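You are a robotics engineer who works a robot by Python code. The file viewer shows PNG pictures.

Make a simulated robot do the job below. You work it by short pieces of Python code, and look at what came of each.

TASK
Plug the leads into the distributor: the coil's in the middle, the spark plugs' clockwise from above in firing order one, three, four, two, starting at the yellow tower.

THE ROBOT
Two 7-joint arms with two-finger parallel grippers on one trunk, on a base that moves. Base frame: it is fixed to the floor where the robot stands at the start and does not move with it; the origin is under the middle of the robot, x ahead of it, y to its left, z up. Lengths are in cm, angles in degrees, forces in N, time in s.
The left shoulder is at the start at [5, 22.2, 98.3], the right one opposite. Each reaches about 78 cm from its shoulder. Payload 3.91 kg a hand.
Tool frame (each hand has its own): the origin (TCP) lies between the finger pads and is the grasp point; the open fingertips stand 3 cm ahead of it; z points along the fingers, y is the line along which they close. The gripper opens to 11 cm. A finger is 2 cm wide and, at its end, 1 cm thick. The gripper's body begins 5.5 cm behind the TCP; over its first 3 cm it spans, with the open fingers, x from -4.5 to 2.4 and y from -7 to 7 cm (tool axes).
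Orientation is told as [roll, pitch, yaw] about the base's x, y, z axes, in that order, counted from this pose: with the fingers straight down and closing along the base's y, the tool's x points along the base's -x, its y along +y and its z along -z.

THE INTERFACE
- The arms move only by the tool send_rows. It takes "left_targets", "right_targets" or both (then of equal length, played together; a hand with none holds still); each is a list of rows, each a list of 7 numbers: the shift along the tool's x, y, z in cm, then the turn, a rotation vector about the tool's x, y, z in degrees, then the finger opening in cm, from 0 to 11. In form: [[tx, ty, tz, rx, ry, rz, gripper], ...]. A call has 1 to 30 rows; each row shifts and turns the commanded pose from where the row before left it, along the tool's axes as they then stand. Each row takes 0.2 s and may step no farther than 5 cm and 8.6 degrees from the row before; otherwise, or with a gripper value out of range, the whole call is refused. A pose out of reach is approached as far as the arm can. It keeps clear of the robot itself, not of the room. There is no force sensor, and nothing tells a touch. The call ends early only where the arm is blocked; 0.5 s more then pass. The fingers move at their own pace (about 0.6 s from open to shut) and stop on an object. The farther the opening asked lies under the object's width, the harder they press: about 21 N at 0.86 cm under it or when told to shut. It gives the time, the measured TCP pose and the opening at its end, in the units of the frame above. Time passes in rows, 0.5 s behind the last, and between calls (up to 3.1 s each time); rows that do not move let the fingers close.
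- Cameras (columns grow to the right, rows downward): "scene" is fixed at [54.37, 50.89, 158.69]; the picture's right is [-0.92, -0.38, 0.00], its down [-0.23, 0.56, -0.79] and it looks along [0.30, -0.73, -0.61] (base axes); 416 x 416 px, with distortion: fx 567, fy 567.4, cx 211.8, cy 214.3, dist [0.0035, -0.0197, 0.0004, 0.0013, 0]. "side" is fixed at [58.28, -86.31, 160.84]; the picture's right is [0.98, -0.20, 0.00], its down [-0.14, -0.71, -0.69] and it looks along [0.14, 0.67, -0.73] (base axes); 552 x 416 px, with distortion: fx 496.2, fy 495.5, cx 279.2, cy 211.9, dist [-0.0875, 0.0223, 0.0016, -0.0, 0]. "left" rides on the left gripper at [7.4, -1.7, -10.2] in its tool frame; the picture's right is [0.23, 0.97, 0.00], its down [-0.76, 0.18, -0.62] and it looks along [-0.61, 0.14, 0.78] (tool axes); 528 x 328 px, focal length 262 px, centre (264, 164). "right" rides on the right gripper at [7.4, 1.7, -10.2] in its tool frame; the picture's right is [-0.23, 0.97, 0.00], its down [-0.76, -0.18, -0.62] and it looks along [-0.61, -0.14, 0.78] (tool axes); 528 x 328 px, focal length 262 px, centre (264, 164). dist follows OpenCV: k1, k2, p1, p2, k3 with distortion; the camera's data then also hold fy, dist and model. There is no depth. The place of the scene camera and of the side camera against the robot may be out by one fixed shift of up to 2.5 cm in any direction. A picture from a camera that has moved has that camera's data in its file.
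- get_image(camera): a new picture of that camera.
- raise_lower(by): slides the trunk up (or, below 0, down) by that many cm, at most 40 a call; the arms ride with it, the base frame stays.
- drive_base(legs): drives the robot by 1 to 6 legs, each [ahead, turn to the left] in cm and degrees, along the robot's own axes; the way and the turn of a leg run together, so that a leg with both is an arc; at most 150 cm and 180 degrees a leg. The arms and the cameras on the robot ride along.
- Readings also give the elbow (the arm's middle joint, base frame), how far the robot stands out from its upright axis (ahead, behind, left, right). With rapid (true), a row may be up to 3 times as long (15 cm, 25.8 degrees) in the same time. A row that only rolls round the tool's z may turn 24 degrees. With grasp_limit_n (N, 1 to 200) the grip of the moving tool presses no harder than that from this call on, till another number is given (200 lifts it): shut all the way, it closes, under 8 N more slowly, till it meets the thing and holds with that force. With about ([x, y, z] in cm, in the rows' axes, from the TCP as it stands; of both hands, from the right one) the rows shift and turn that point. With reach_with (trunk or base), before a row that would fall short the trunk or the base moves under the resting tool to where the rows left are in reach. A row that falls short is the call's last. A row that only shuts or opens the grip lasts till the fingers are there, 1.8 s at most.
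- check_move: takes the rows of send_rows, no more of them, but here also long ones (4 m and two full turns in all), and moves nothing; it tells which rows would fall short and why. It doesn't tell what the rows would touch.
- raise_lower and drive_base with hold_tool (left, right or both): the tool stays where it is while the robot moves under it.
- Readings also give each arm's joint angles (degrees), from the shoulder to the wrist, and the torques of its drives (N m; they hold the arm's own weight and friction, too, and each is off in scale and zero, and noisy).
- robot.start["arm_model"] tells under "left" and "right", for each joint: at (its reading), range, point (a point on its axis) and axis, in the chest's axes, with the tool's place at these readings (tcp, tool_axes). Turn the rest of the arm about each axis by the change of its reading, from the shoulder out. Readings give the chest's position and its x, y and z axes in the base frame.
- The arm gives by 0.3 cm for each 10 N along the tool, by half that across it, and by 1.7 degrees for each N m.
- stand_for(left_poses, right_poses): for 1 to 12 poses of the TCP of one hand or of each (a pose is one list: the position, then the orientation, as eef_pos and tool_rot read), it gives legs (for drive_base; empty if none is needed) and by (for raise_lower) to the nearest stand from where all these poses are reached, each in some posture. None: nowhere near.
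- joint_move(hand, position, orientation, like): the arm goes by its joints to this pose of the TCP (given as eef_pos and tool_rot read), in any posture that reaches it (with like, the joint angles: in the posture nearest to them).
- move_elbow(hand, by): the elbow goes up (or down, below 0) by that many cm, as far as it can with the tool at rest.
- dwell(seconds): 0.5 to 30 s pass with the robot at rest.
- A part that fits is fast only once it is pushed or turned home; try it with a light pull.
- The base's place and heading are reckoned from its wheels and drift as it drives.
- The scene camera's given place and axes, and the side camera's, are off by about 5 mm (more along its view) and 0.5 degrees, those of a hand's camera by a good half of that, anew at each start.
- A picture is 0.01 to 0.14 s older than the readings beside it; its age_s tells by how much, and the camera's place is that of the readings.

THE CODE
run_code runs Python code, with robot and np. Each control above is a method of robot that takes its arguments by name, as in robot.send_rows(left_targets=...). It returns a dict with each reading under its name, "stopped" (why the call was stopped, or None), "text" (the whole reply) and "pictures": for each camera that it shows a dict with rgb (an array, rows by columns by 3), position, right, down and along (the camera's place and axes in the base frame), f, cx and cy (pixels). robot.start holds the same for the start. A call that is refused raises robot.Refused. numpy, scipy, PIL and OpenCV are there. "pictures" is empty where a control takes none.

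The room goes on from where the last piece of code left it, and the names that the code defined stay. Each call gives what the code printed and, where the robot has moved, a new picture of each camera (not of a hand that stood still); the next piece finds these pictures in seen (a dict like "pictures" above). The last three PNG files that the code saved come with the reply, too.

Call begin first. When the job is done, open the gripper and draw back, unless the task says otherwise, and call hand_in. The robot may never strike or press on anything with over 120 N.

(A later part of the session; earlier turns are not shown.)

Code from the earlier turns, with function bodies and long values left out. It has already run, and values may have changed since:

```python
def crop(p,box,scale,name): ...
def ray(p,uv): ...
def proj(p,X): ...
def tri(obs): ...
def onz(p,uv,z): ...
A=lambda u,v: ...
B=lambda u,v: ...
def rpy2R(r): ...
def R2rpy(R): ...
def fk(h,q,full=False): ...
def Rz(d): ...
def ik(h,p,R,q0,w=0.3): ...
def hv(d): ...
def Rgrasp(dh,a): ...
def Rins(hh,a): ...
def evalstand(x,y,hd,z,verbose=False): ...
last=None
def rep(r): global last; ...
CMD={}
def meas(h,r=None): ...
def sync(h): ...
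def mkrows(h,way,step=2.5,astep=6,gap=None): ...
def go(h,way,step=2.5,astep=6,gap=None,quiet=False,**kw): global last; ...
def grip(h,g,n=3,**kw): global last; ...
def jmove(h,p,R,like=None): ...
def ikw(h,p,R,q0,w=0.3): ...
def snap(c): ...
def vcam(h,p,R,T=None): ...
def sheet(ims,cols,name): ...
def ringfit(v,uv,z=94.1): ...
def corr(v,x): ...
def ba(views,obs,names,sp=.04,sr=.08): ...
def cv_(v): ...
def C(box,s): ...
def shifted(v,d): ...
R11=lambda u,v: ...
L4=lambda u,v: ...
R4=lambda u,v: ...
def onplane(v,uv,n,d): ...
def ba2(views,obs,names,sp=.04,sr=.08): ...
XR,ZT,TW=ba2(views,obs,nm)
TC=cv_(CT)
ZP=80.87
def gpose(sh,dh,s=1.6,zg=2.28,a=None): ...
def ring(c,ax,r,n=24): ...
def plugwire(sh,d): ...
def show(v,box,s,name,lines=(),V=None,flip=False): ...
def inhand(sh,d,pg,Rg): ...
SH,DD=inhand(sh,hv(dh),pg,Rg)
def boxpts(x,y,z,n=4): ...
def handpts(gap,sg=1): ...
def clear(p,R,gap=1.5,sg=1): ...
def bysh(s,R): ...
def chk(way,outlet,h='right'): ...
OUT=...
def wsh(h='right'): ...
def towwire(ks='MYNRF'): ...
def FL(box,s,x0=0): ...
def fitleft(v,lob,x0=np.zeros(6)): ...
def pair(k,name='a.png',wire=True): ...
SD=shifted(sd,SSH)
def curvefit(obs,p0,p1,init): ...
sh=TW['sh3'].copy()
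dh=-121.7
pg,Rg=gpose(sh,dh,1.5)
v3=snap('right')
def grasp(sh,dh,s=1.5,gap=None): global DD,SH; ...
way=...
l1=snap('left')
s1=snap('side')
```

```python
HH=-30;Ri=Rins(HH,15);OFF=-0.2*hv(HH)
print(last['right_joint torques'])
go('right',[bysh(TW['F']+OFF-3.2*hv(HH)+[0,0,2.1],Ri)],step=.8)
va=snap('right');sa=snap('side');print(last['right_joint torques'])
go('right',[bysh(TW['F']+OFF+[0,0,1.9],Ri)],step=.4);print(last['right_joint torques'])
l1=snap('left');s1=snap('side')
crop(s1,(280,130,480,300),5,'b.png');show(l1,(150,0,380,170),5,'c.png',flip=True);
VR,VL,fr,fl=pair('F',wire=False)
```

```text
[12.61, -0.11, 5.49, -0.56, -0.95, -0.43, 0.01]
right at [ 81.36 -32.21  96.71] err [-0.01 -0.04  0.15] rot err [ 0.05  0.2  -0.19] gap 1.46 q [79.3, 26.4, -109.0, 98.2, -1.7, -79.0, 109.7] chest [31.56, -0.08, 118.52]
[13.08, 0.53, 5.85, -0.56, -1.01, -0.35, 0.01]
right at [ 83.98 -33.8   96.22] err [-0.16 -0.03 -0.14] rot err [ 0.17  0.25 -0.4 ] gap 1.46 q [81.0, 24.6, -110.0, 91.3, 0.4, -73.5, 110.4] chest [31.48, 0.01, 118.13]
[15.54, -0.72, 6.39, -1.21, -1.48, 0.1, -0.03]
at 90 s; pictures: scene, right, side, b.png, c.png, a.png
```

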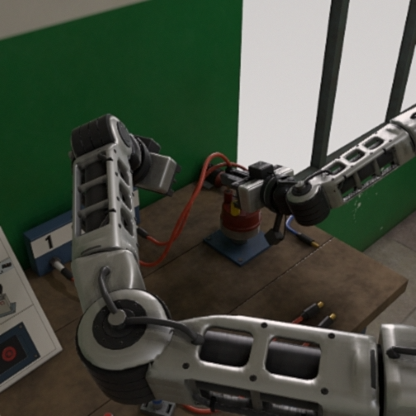

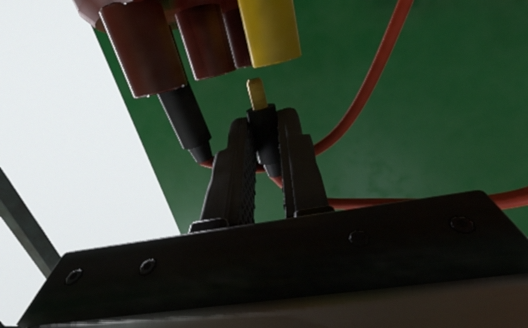

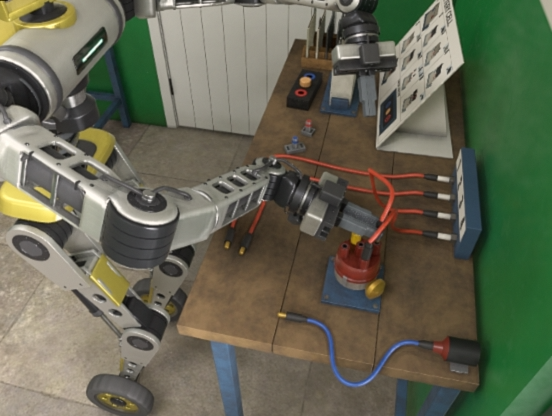

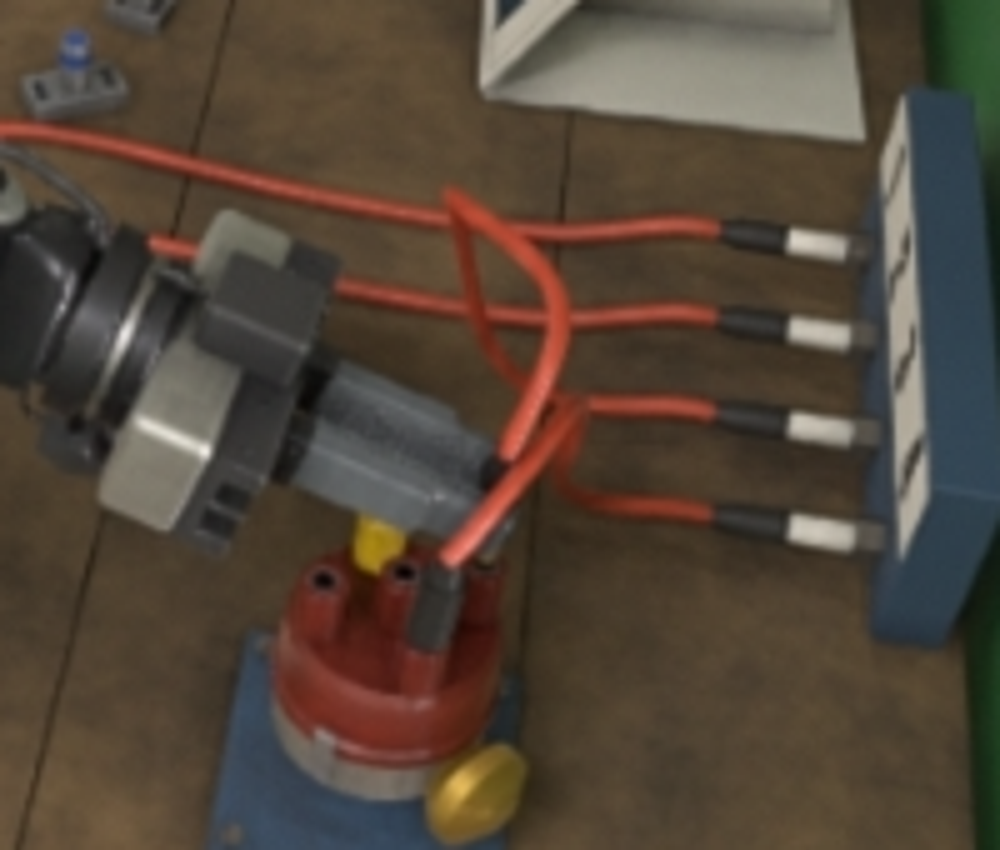

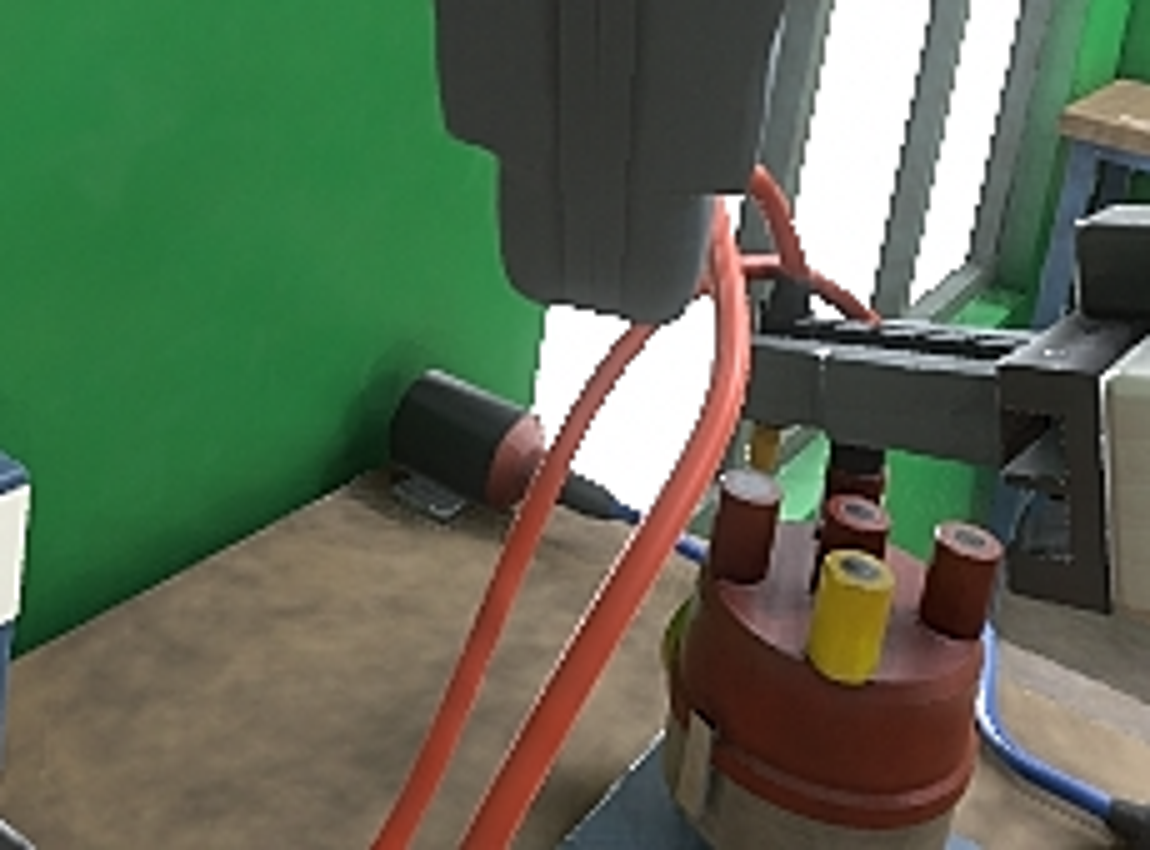

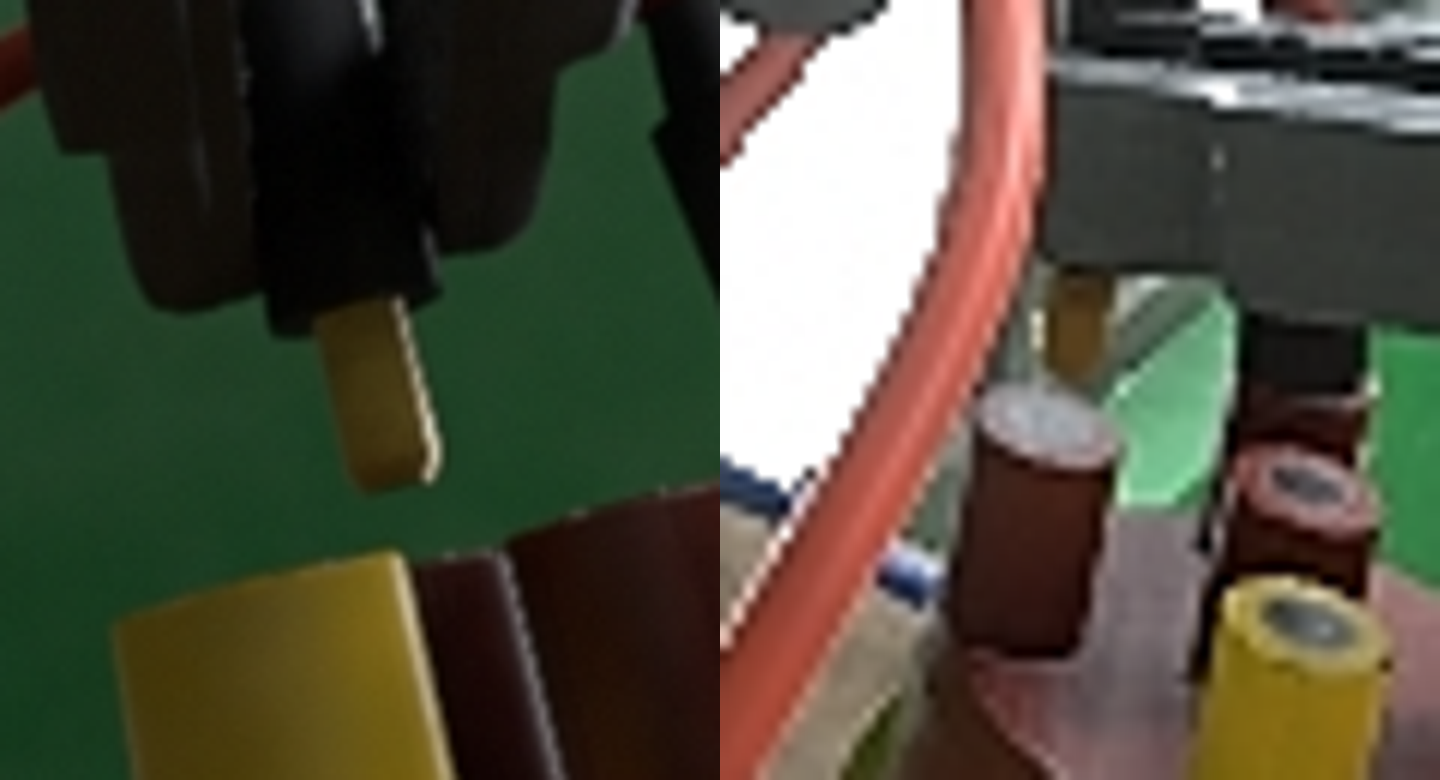

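```python
def align(pr,pl,tr,tl):
    global OFF
    tip=tri([(VR,fr(*pr)),(VL,fl(*pl))]);tw=tri([(VR,fr(*tr)),(VL,fl(*tl))]);d=tw[0]-tip[0];print(tip,tw,d)
    OFF=OFF+[d[0],d[1],0];print('OFF',OFF)
align((398,484),(1073,372),(410,573),(1048,427))
go('right',[bysh(TW['F']+OFF+[0,0,1.6],Ri)],step=.3);print(last['right_joint torques'])
VR,VL,fr,fl=pair('F',wire=False)
v=snap('right');im=(255*(v['rgb']/255.)**.55).astype(np.uint8);show(dict(v,rgb=im),(90,0,330,200),5,'b.png',flip=True);
```

```text
(array([ 86.28, -35.34,  93.06]), array([0.06, 0.06])) (array([ 86.43, -35.36,  92.33]), array([0.05, 0.05])) [ 0.15 -0.02 -0.72]
OFF [-0.02  0.08  0.  ]
right at [ 84.33 -33.82  96.01] err [ 0.04 -0.03 -0.05] rot err [ 0.15  0.26 -0.3 ] gap 1.46 q [80.6, 24.3, -110.0, 90.3, -0.1, -72.7, 110.5] chest [31.5, 0.02, 118.12]
[15.2, -0.59, 6.3, -1.69, -1.03, -0.39, -0.05]
at 95 s; pictures: scene, right, side, a.png, b.png
```

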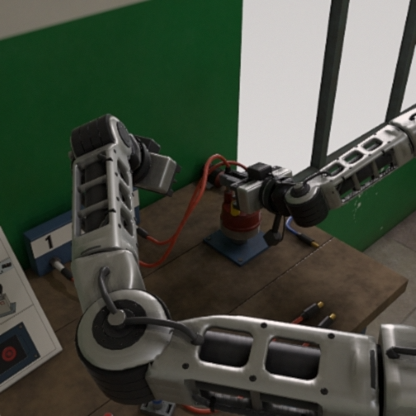

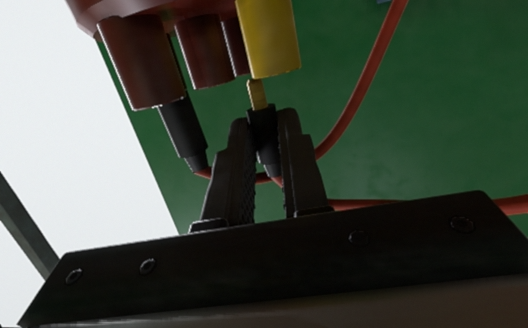

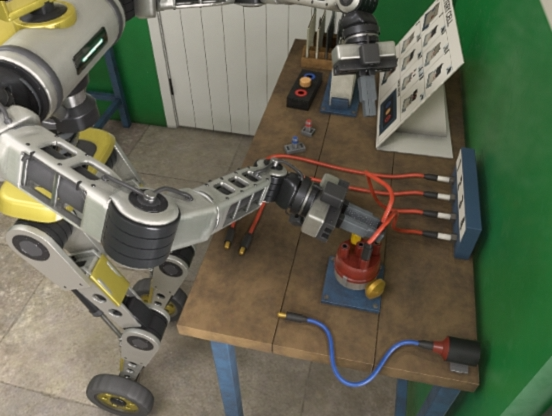

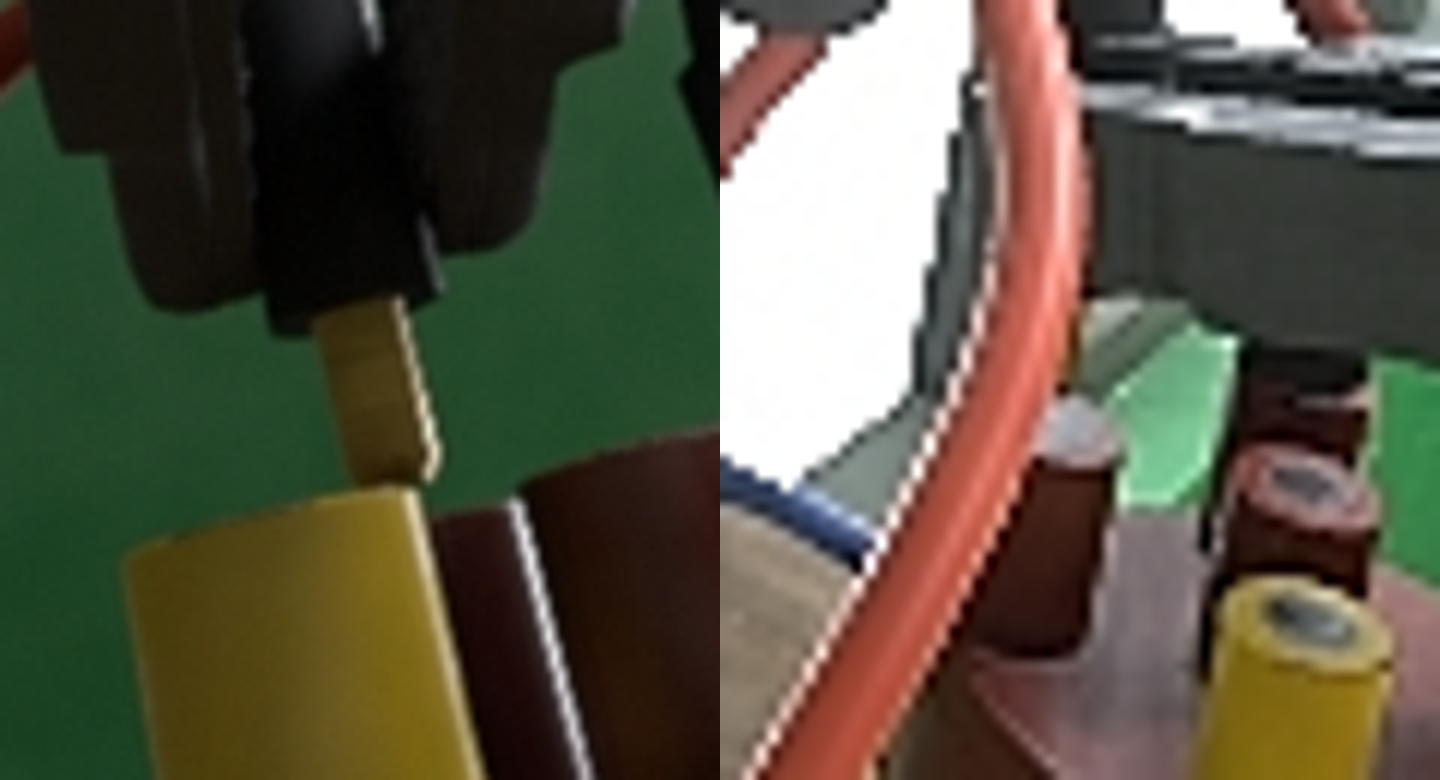

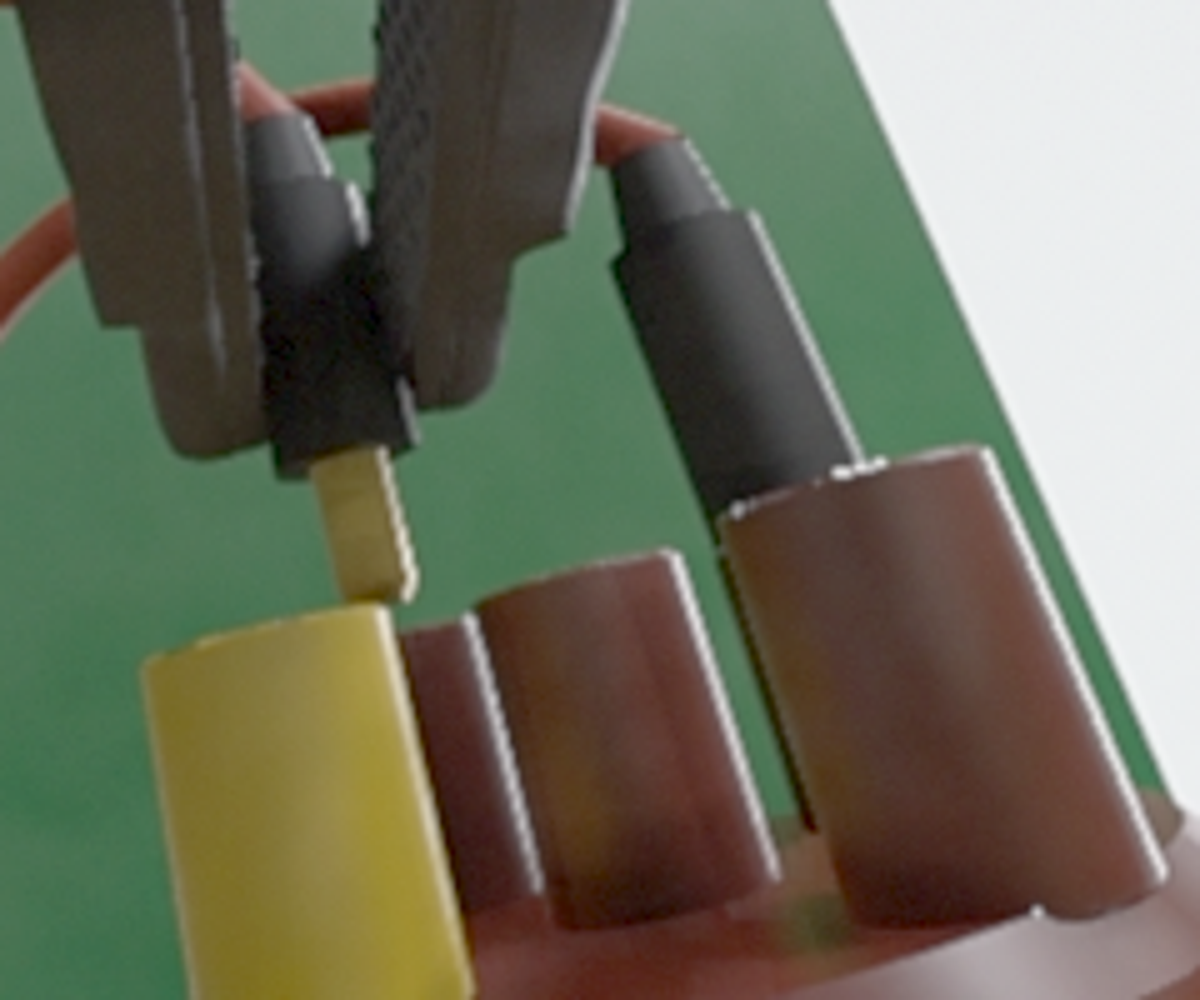

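```python
OFF=OFF-0.09*Ri[:,1]-0.07*hv(HH)
go('left',[(np.array([86,-13,106.]),Rins(-88,46))])
go('right',[bysh(TW['F']+OFF+[0,0,1.55],Ri)],step=.3);print(last['right_joint torques'])
VR,VL,fr,fl=pair('F',wire=False)
```

```text
left at [ 85.96 -13.01 105.88] err [-0.04 -0.01 -0.12] rot err [-0.2  -0.01 -0.2 ] gap 0.01 q [81.6, 40.1, -74.8, 87.9, 99.0, -58.1, -22.8] chest [31.5, 0.03, 118.12]
right at [ 84.29 -33.81  96.05] err [0.1  0.02 0.04] rot err [-0.02  0.13 -0.19] gap 1.46 q [80.5, 24.4, -110.1, 90.5, -0.2, -72.9, 110.5] chest [31.5, 0.03, 118.12]
[14.01, 0.71, 5.58, -1.43, -0.9, -0.5, 0.05]
at 101 s; pictures: scene, left, side, a.png
```

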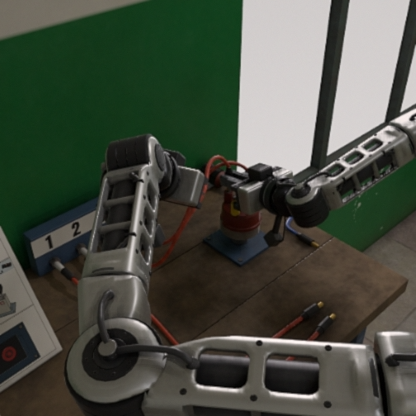

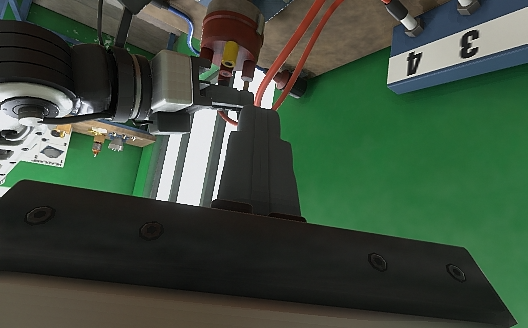

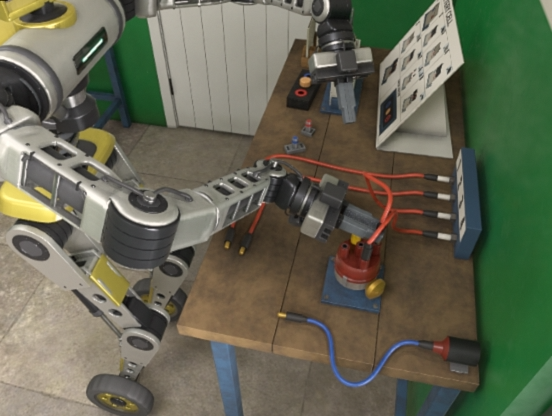

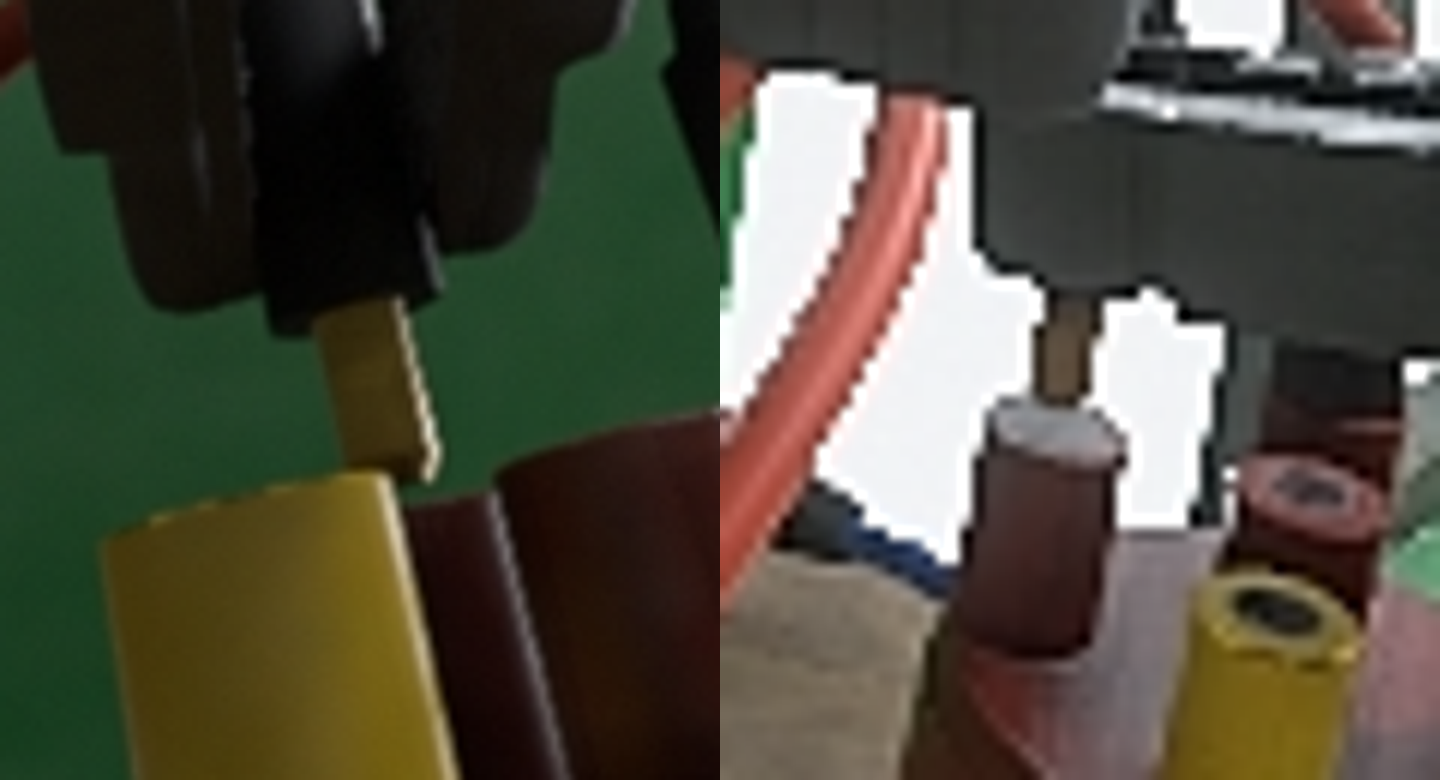

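```python
def push(k,zs,views=True):
    ims=[]
    for z in zs:
        go('right',[bysh(TW[k]+OFF+[0,0,z],Ri)],step=.2)
        p,R=meas('right');print('   z',z,'shoulder over top',round((p+R@SH)[2]-TW[k][2],2),last['right_joint torques'])
        v=snap('right');ims.append(show(dict(v,rgb=(255*(v['rgb']/255.)**.7).astype(np.uint8)),(220,60,300,160),5,None,flip=True))
    sheet(ims,4,'b.png')
push('F',(1.0,0.5))
VR,VL,fr,fl=pair('F',wire=False)
```

```text
right at [ 84.07 -33.82  95.5 ] err [-0.12  0.01  0.04] rot err [ 0.08  0.19 -0.1 ] gap 1.46 q [79.9, 24.2, -110.2, 90.1, -0.8, -72.7, 110.9] chest [31.49, 0.05, 118.12]
   z 1.0 shoulder over top 1.03 [13.93, 1.08, 5.48, -2.12, -0.71, -0.6, -0.02]
right at [ 84.17 -33.84  95.3 ] err [-0.02 -0.01  0.34] rot err [ 0.02 -0.13 -0.01] gap 1.46 q [79.3, 24.1, -110.2, 89.7, -1.6, -72.6, 111.3] chest [31.52, 0.08, 118.02]
   z 0.5 shoulder over top 0.85 [12.05, 1.44, 4.46, -2.81, -0.3, -0.52, 0.06]
at 106 s; pictures: scene, right, side, b.png, a.png
```

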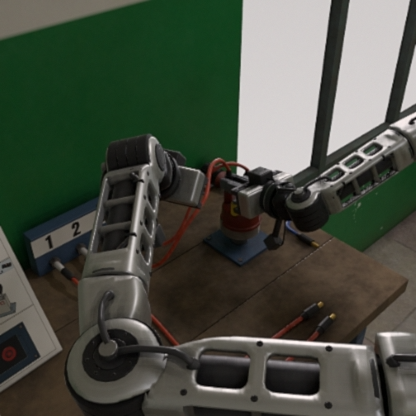

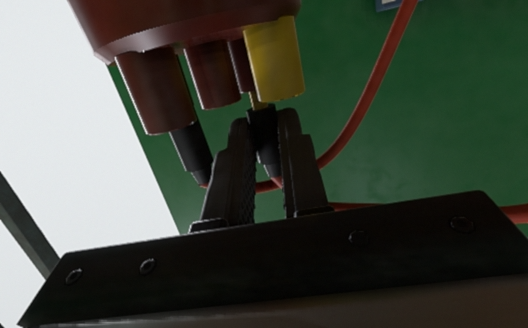

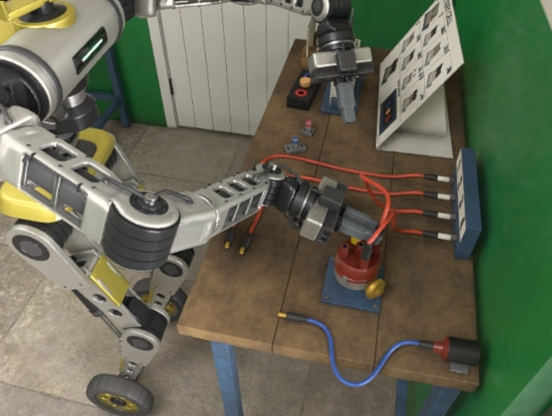

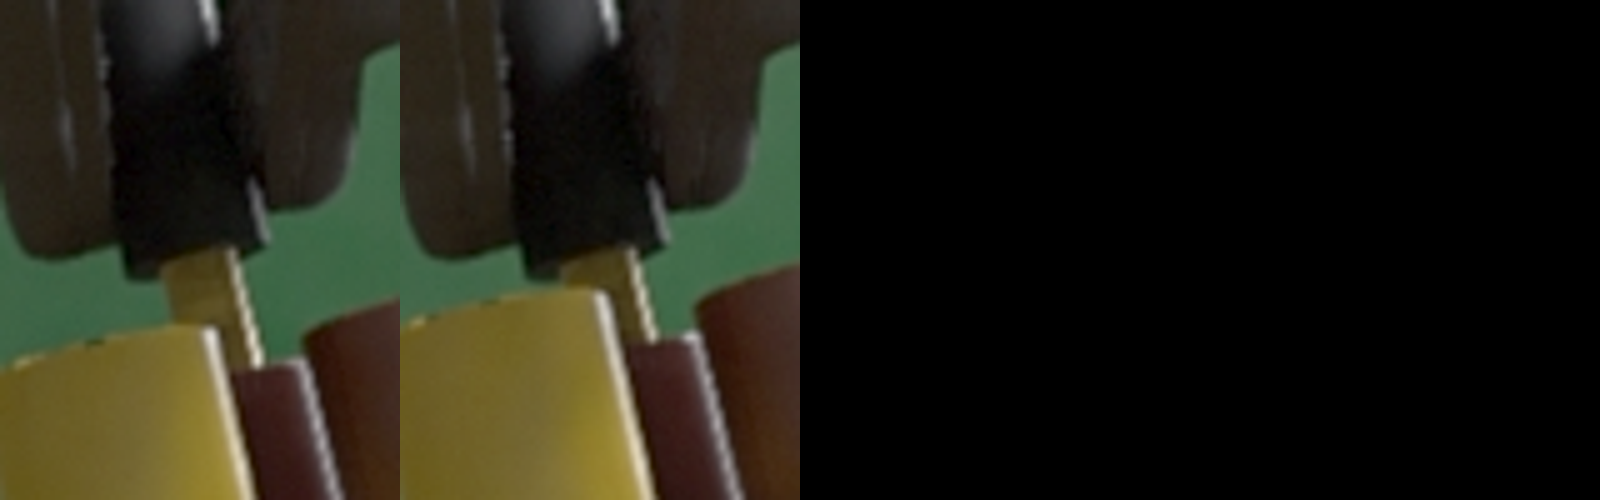

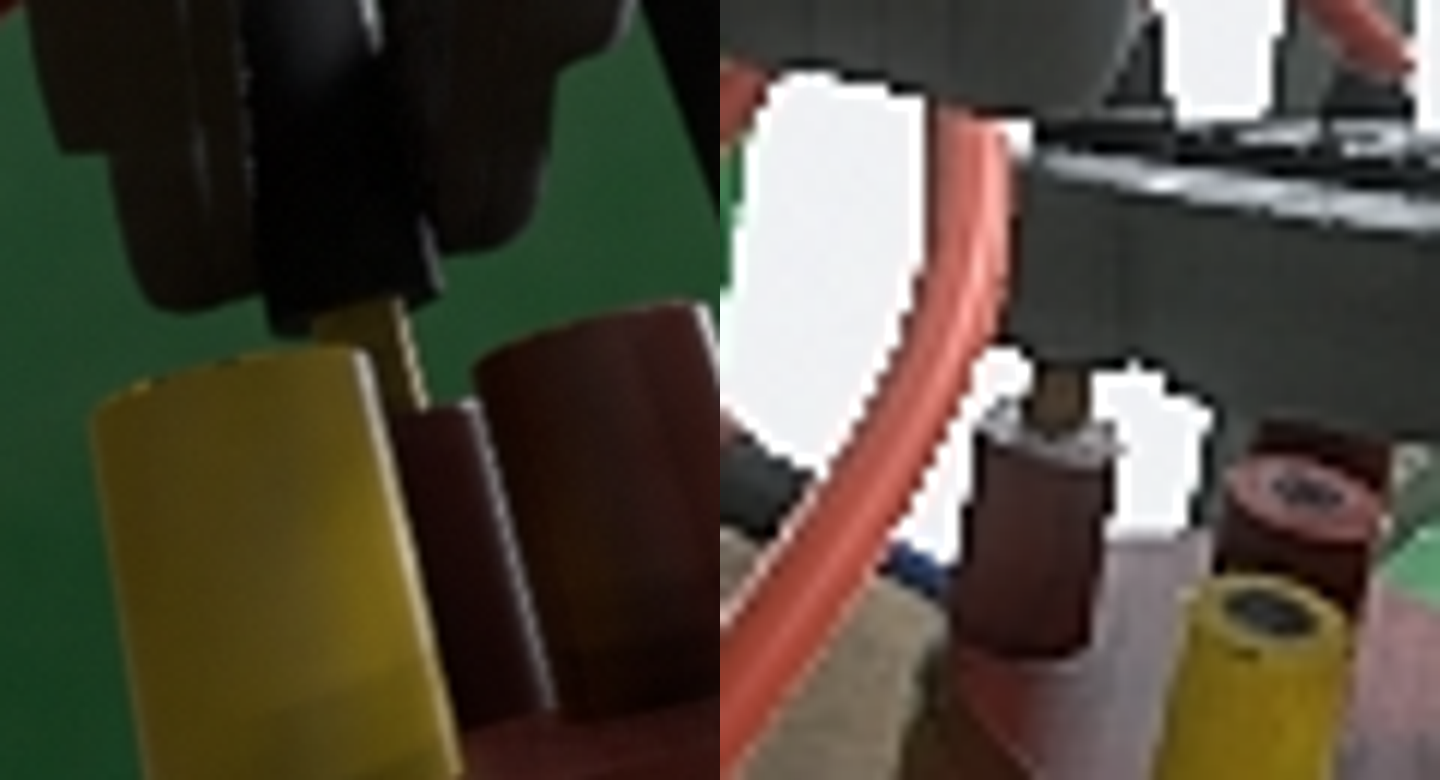

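```python
push('F',(0.0,-0.5,-1.0,-1.4))
VR,VL,fr,fl=pair('F',wire=False)
```

```text
right at [ 84.07 -33.8   94.8 ] err [-0.12  0.03  0.34] rot err [ 0.02 -0.13 -0.01] gap 1.46 q [78.8, 23.9, -110.2, 89.2, -2.2, -72.5, 111.6] chest [31.51, 0.08, 118.02]
   z 0.0 shoulder over top 0.35 [11.24, 1.94, 4.0, -2.51, -0.14, -0.26, 0.05]
right at [ 84.08 -33.72  94.67] err [-0.11  0.11  0.71] rot err [-0.18 -0.71 -0.03] gap 1.46 q [78.2, 23.7, -110.2, 88.7, -3.1, -72.6, 112.1] chest [31.46, 0.19, 118.15]
   z -0.5 shoulder over top 0.24 [8.45, 1.82, 2.44, -2.51, 0.82, 0.12, 0.01]
right at [ 84.02 -33.86  94.22] err [-0.17 -0.03  0.76] rot err [-0.22 -0.68 -0.02] gap 1.46 q [77.7, 23.6, -110.3, 88.2, -3.5, -72.5, 112.4] chest [31.49, 0.17, 118.14]
   z -1.0 shoulder over top -0.21 [8.82, 1.6, 2.73, -2.93, 0.81, 0.1, -0.01]
right at [ 84.01 -33.86  94.2 ] err [-0.18 -0.03  1.14] rot err [-0.35 -0.95 -0.12] gap 1.46 q [77.4, 23.4, -110.2, 87.9, -4.0, -72.5, 112.5] chest [31.41, 0.21, 118.15]
   z -1.4 shoulder over top -0.22 [4.66, 1.2, 0.56, -2.85, 1.78, 0.67, 0.06]
at 110 s; pictures: scene, right, side, b.png, a.png
```

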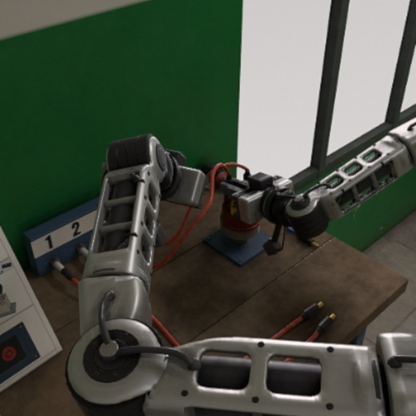

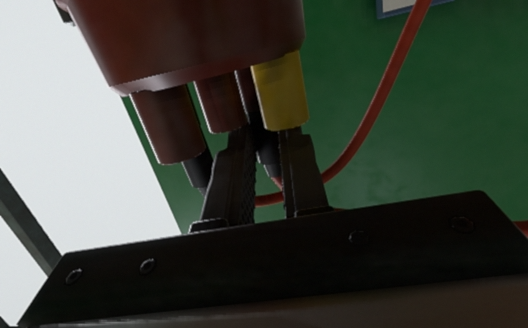

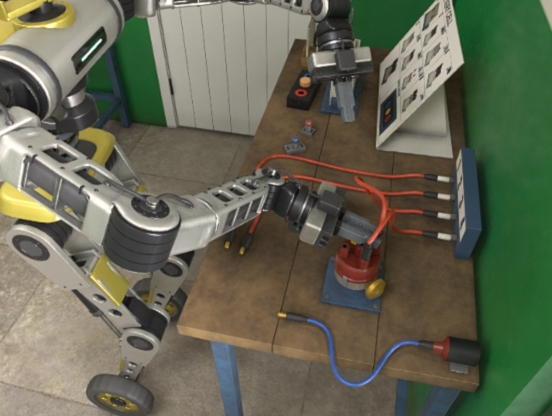

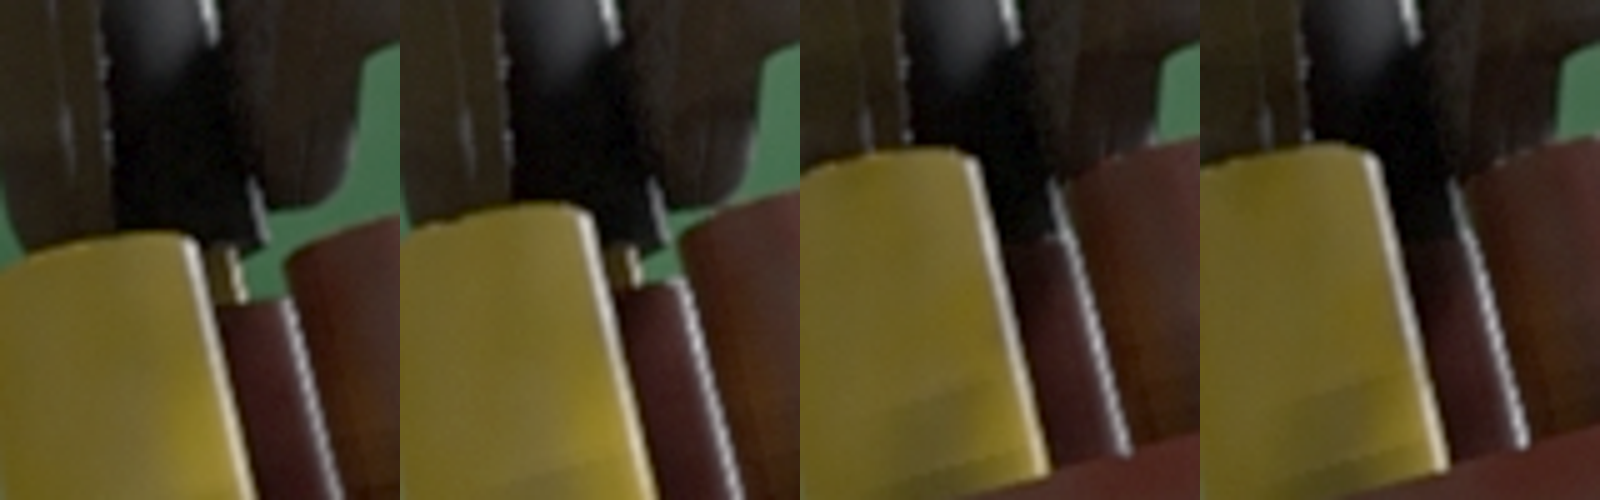

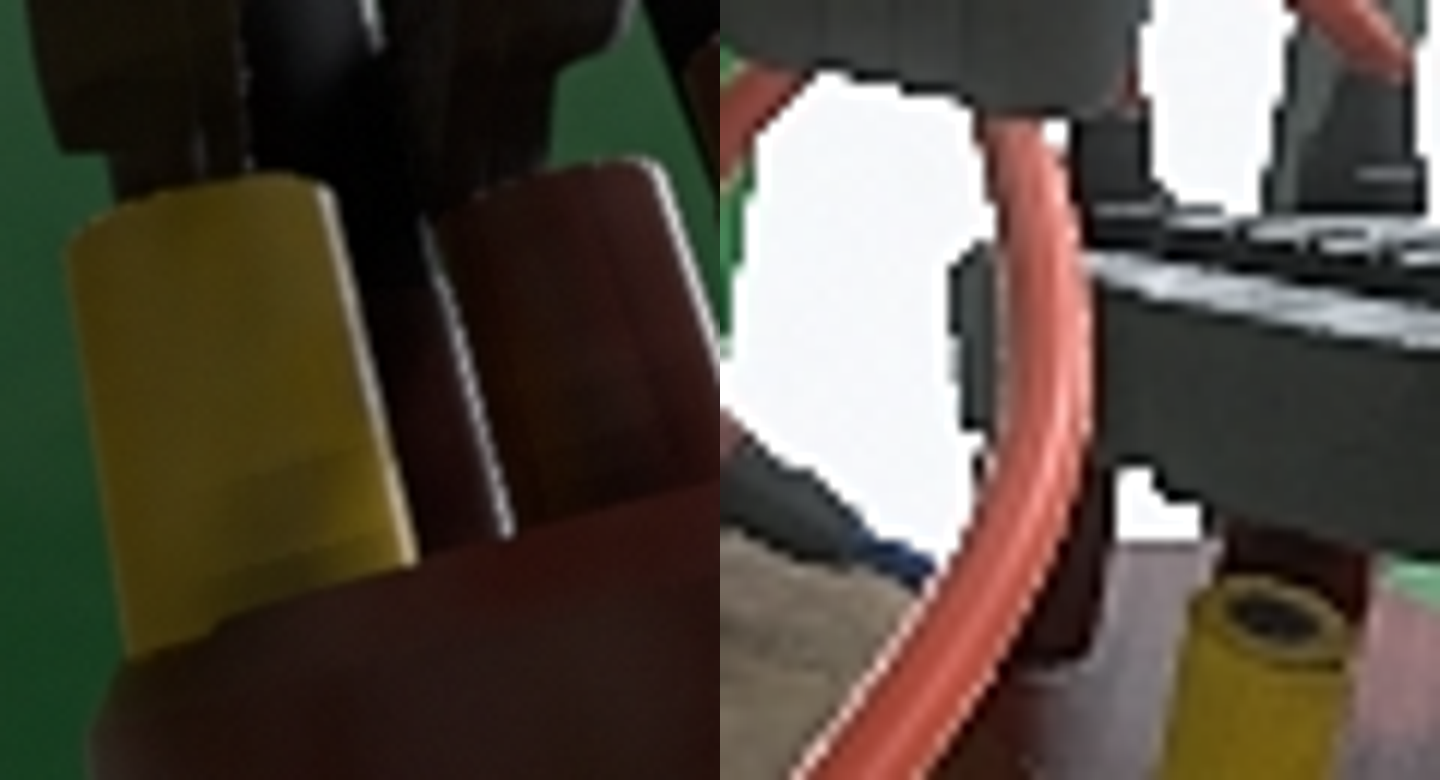

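```python
push('F',(-0.2,0.12,-1.1,-0.25))
grip('right',2.2,3)
p,R=CMD['right']
go('right',[(p-3*hv(HH)+[0,0,.3],R),(p-9*hv(HH)+[0,0,2],R)],step=1)
v9=snap('right');l3=snap('left')
go('left',[(np.array([82,-4,111.]),Rins(-68,52))])
go('right',[(np.array([75,-34,104.]),Rins(-10,60))])
v10=snap('right');s3=snap('side')
def bright(v,g=.7): return dict(v,rgb=(255*(v['rgb']/255.)**g).astype(np.uint8))
sheet([show(bright(v9),(150,0,400,180),3,None,flip=True),show(l3,(150,0,400,180),3,None,flip=True),show(bright(v10),(150,0,400,180),3,None,flip=True),show(s3,(290,140,478,275),4,None)],2,'a.png')
```

```text
right at [ 84.06 -33.88  94.25] err [-0.13 -0.05 -0.01] rot err [ 0.07 -0.04 -0.01] gap 1.46 q [77.8, 23.8, -109.7, 88.6, -2.8, -72.4, 111.5] chest [31.71, -0.06, 118.13]
   z -0.2 shoulder over top -0.21 [14.69, 0.56, 5.82, -2.48, -0.74, -0.53, -0.05]
right at [ 84.13 -33.77  94.35] err [-0.06  0.06 -0.23] rot err [ 0.28  0.53 -0.1 ] gap 1.46 q [78.2, 23.6, -110.3, 88.4, -1.8, -72.0, 111.6] chest [31.56, -0.15, 118.27]
   z 0.12 shoulder over top -0.13 [18.78, 1.18, 7.84, -2.16, -1.92, -1.25, -0.09]
right at [ 84.11 -33.81  94.14] err [-0.08  0.02  0.78] rot err [-0.26 -0.54 -0.21] gap 1.46 q [77.3, 23.3, -110.2, 87.6, -3.7, -72.3, 112.4] chest [31.43, 0.05, 118.37]
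   z -1.1 shoulder over top -0.29 [8.83, 0.78, 2.93, -3.15, 0.52, 0.32, 0.08]
right at [ 84.13 -33.84  94.17] err [-0.06 -0.01 -0.04] rot err [ 0.17  0.13 -0.11] gap 1.46 q [77.6, 23.7, -109.9, 88.3, -2.9, -72.1, 111.7] chest [31.55, 0.03, 118.34]
   z -0.25 shoulder over top -0.3 [15.59, 2.3, 6.17, -2.64, -0.96, -0.86, -0.09]
right gap 2.26 None
right at [ 76.47 -29.51  96.23] err [ 0.08 -0.18  0.02] rot err [0.24 0.21 0.09] gap 2.26 q [78.0, 27.7, -110.8, 109.5, -4.0, -89.3, 111.3] chest [31.53, 0.0, 118.37]
left at [ 82.03  -4.07 110.89] err [ 0.03 -0.07 -0.11] rot err [-0.16 -0.15  0.16] gap 0.01 q [89.7, 56.7, -74.9, 112.6, 88.3, -66.2, 11.5] chest [31.55, 0.0, 118.37]
right at [ 75.15 -34.13 104.05] err [ 0.15 -0.13  0.05] rot err [0.14 0.28 0.15] gap 2.26 q [99.6, 42.7, -99.2, 103.6, 72.8, -66.6, 53.4] chest [31.62, 0.08, 118.88]
at 122 s; pictures: scene, right, left, side, b.png, a.png
```

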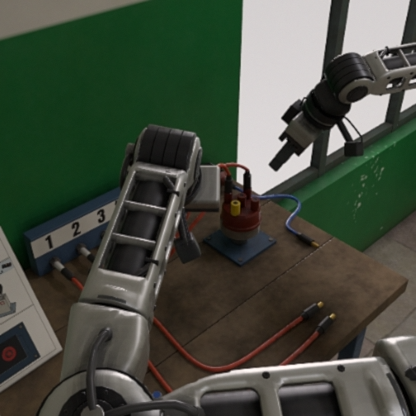

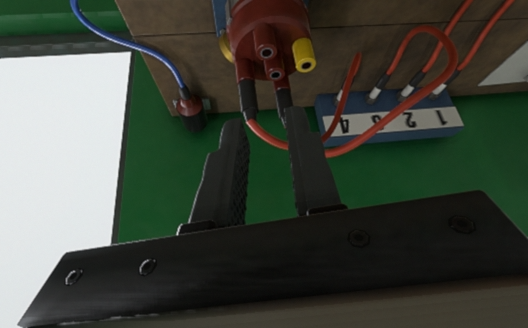

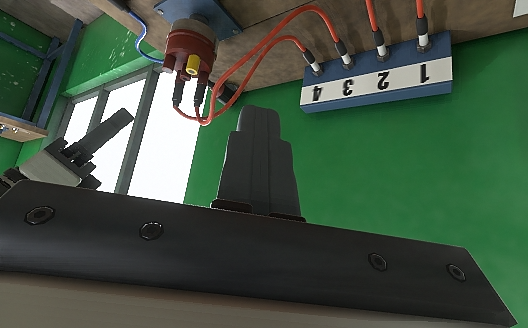

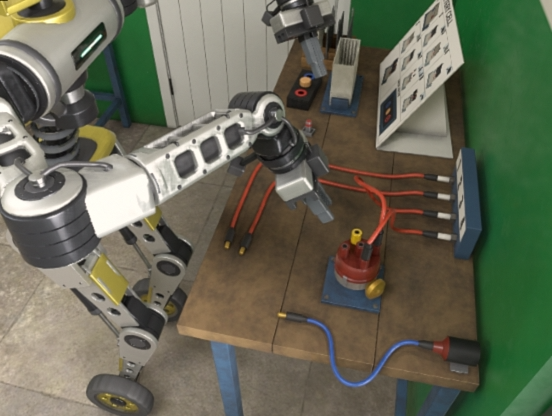

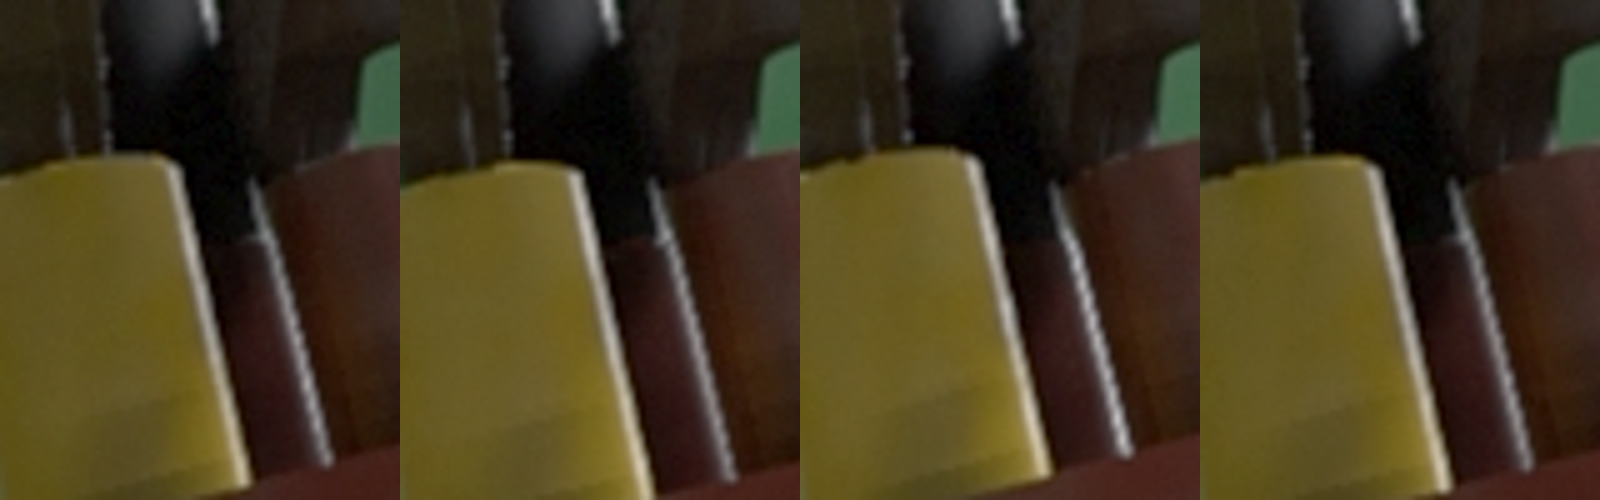

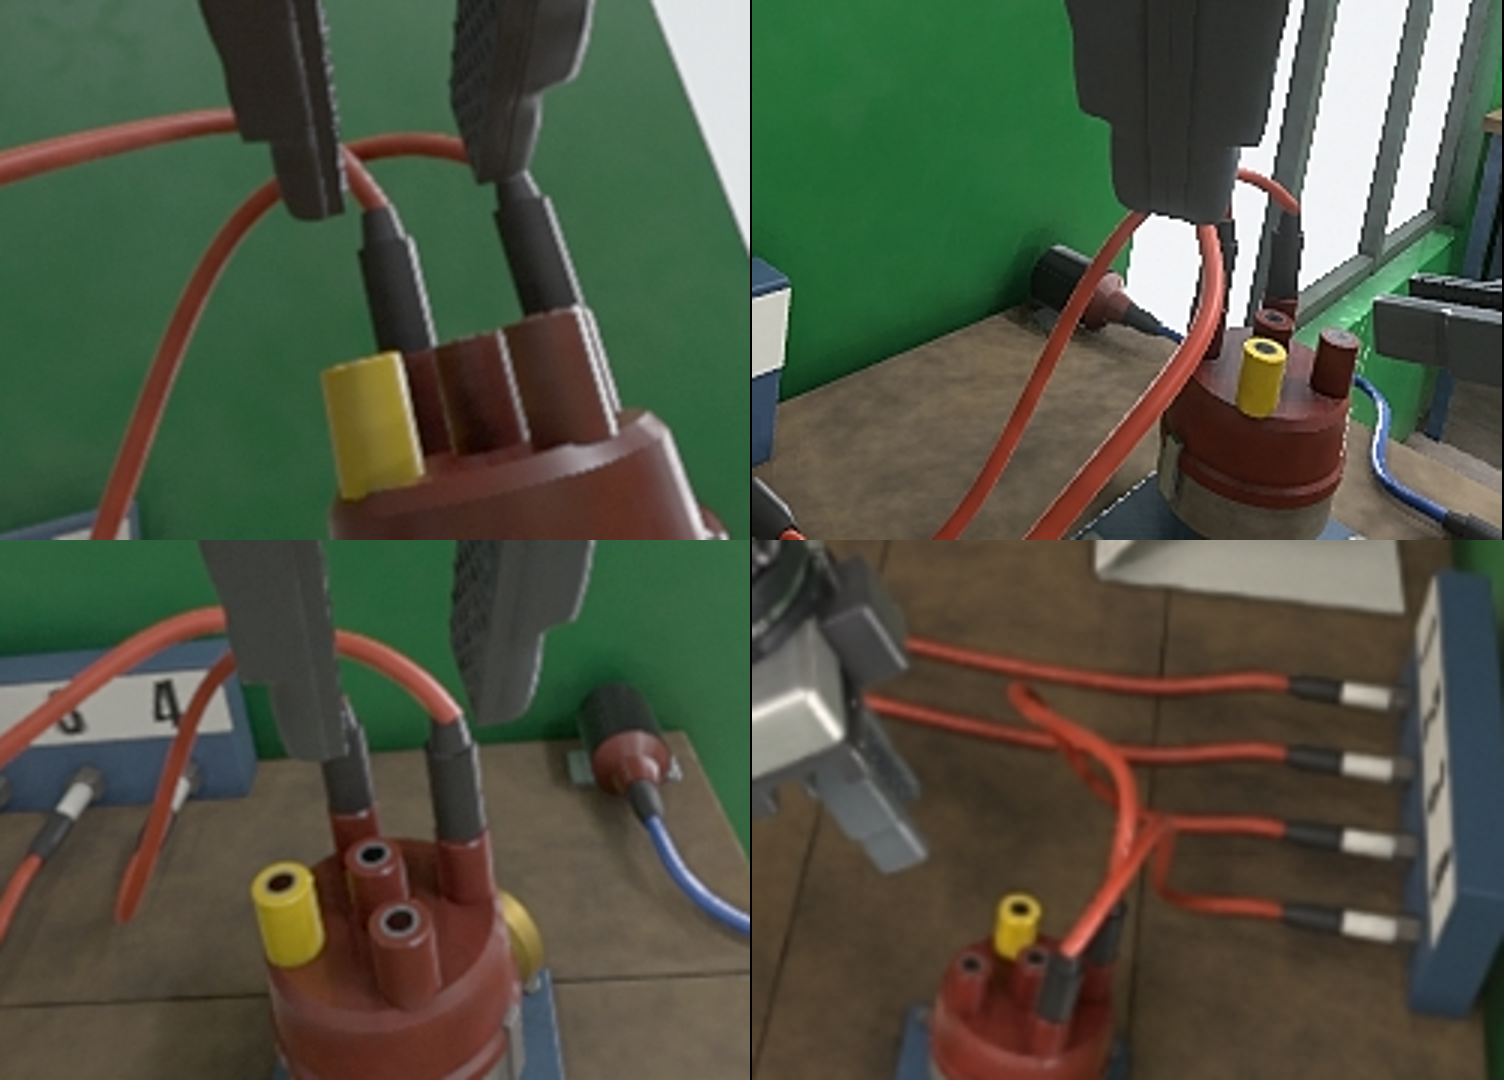

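```python
shc=np.array([69.3,-39.4,ZP]);dh=157
for a in (0,5,8,15):
    pg,Rg=gpose(shc,dh,1.5,a=a);print(a,clear(pg,Rg,3.2))
pg,Rg=gpose(shc,dh,1.5,a=6)
go('right',[(pg+[-3,-3,16],Rg),(pg+[-1.5,-2,8],Rg)],gap=3.2)
v1=snap('right')
show(v1,(170,0,370,200),5,'a.png',plugwire(shc,hv(dh)));
```

```text
0 {'fing': (6.2, 0.3), 'body': (1.2, 8.5), 'cam': (10.4, 11.0), 'wrist': (5.2, 17.0)}
5 {'fing': (5.7, 0.2), 'body': (0.4, 8.1), 'cam': (9.4, 11.4), 'wrist': (4.4, 16.5)}
8 {'fing': (5.4, 0.2), 'body': (-0.0, 7.8), 'cam': (8.8, 11.5), 'wrist': (4.0, 16.1)}
15 {'fing': (4.8, 0.1), 'body': (-0.9, 7.1), 'cam': (7.5, 11.8), 'wrist': (2.9, 15.2)}
right at [ 69.54 -42.12  91.14] err [ 0.14 -0.04  0.  ] rot err [-0.09  0.04 -0.39] gap 3.23 q [87.7, 39.1, -102.8, 75.3, 95.6, -80.6, 36.5] chest [31.59, -0.13, 118.57]
at 125 s; pictures: scene, right, side, a.png
```

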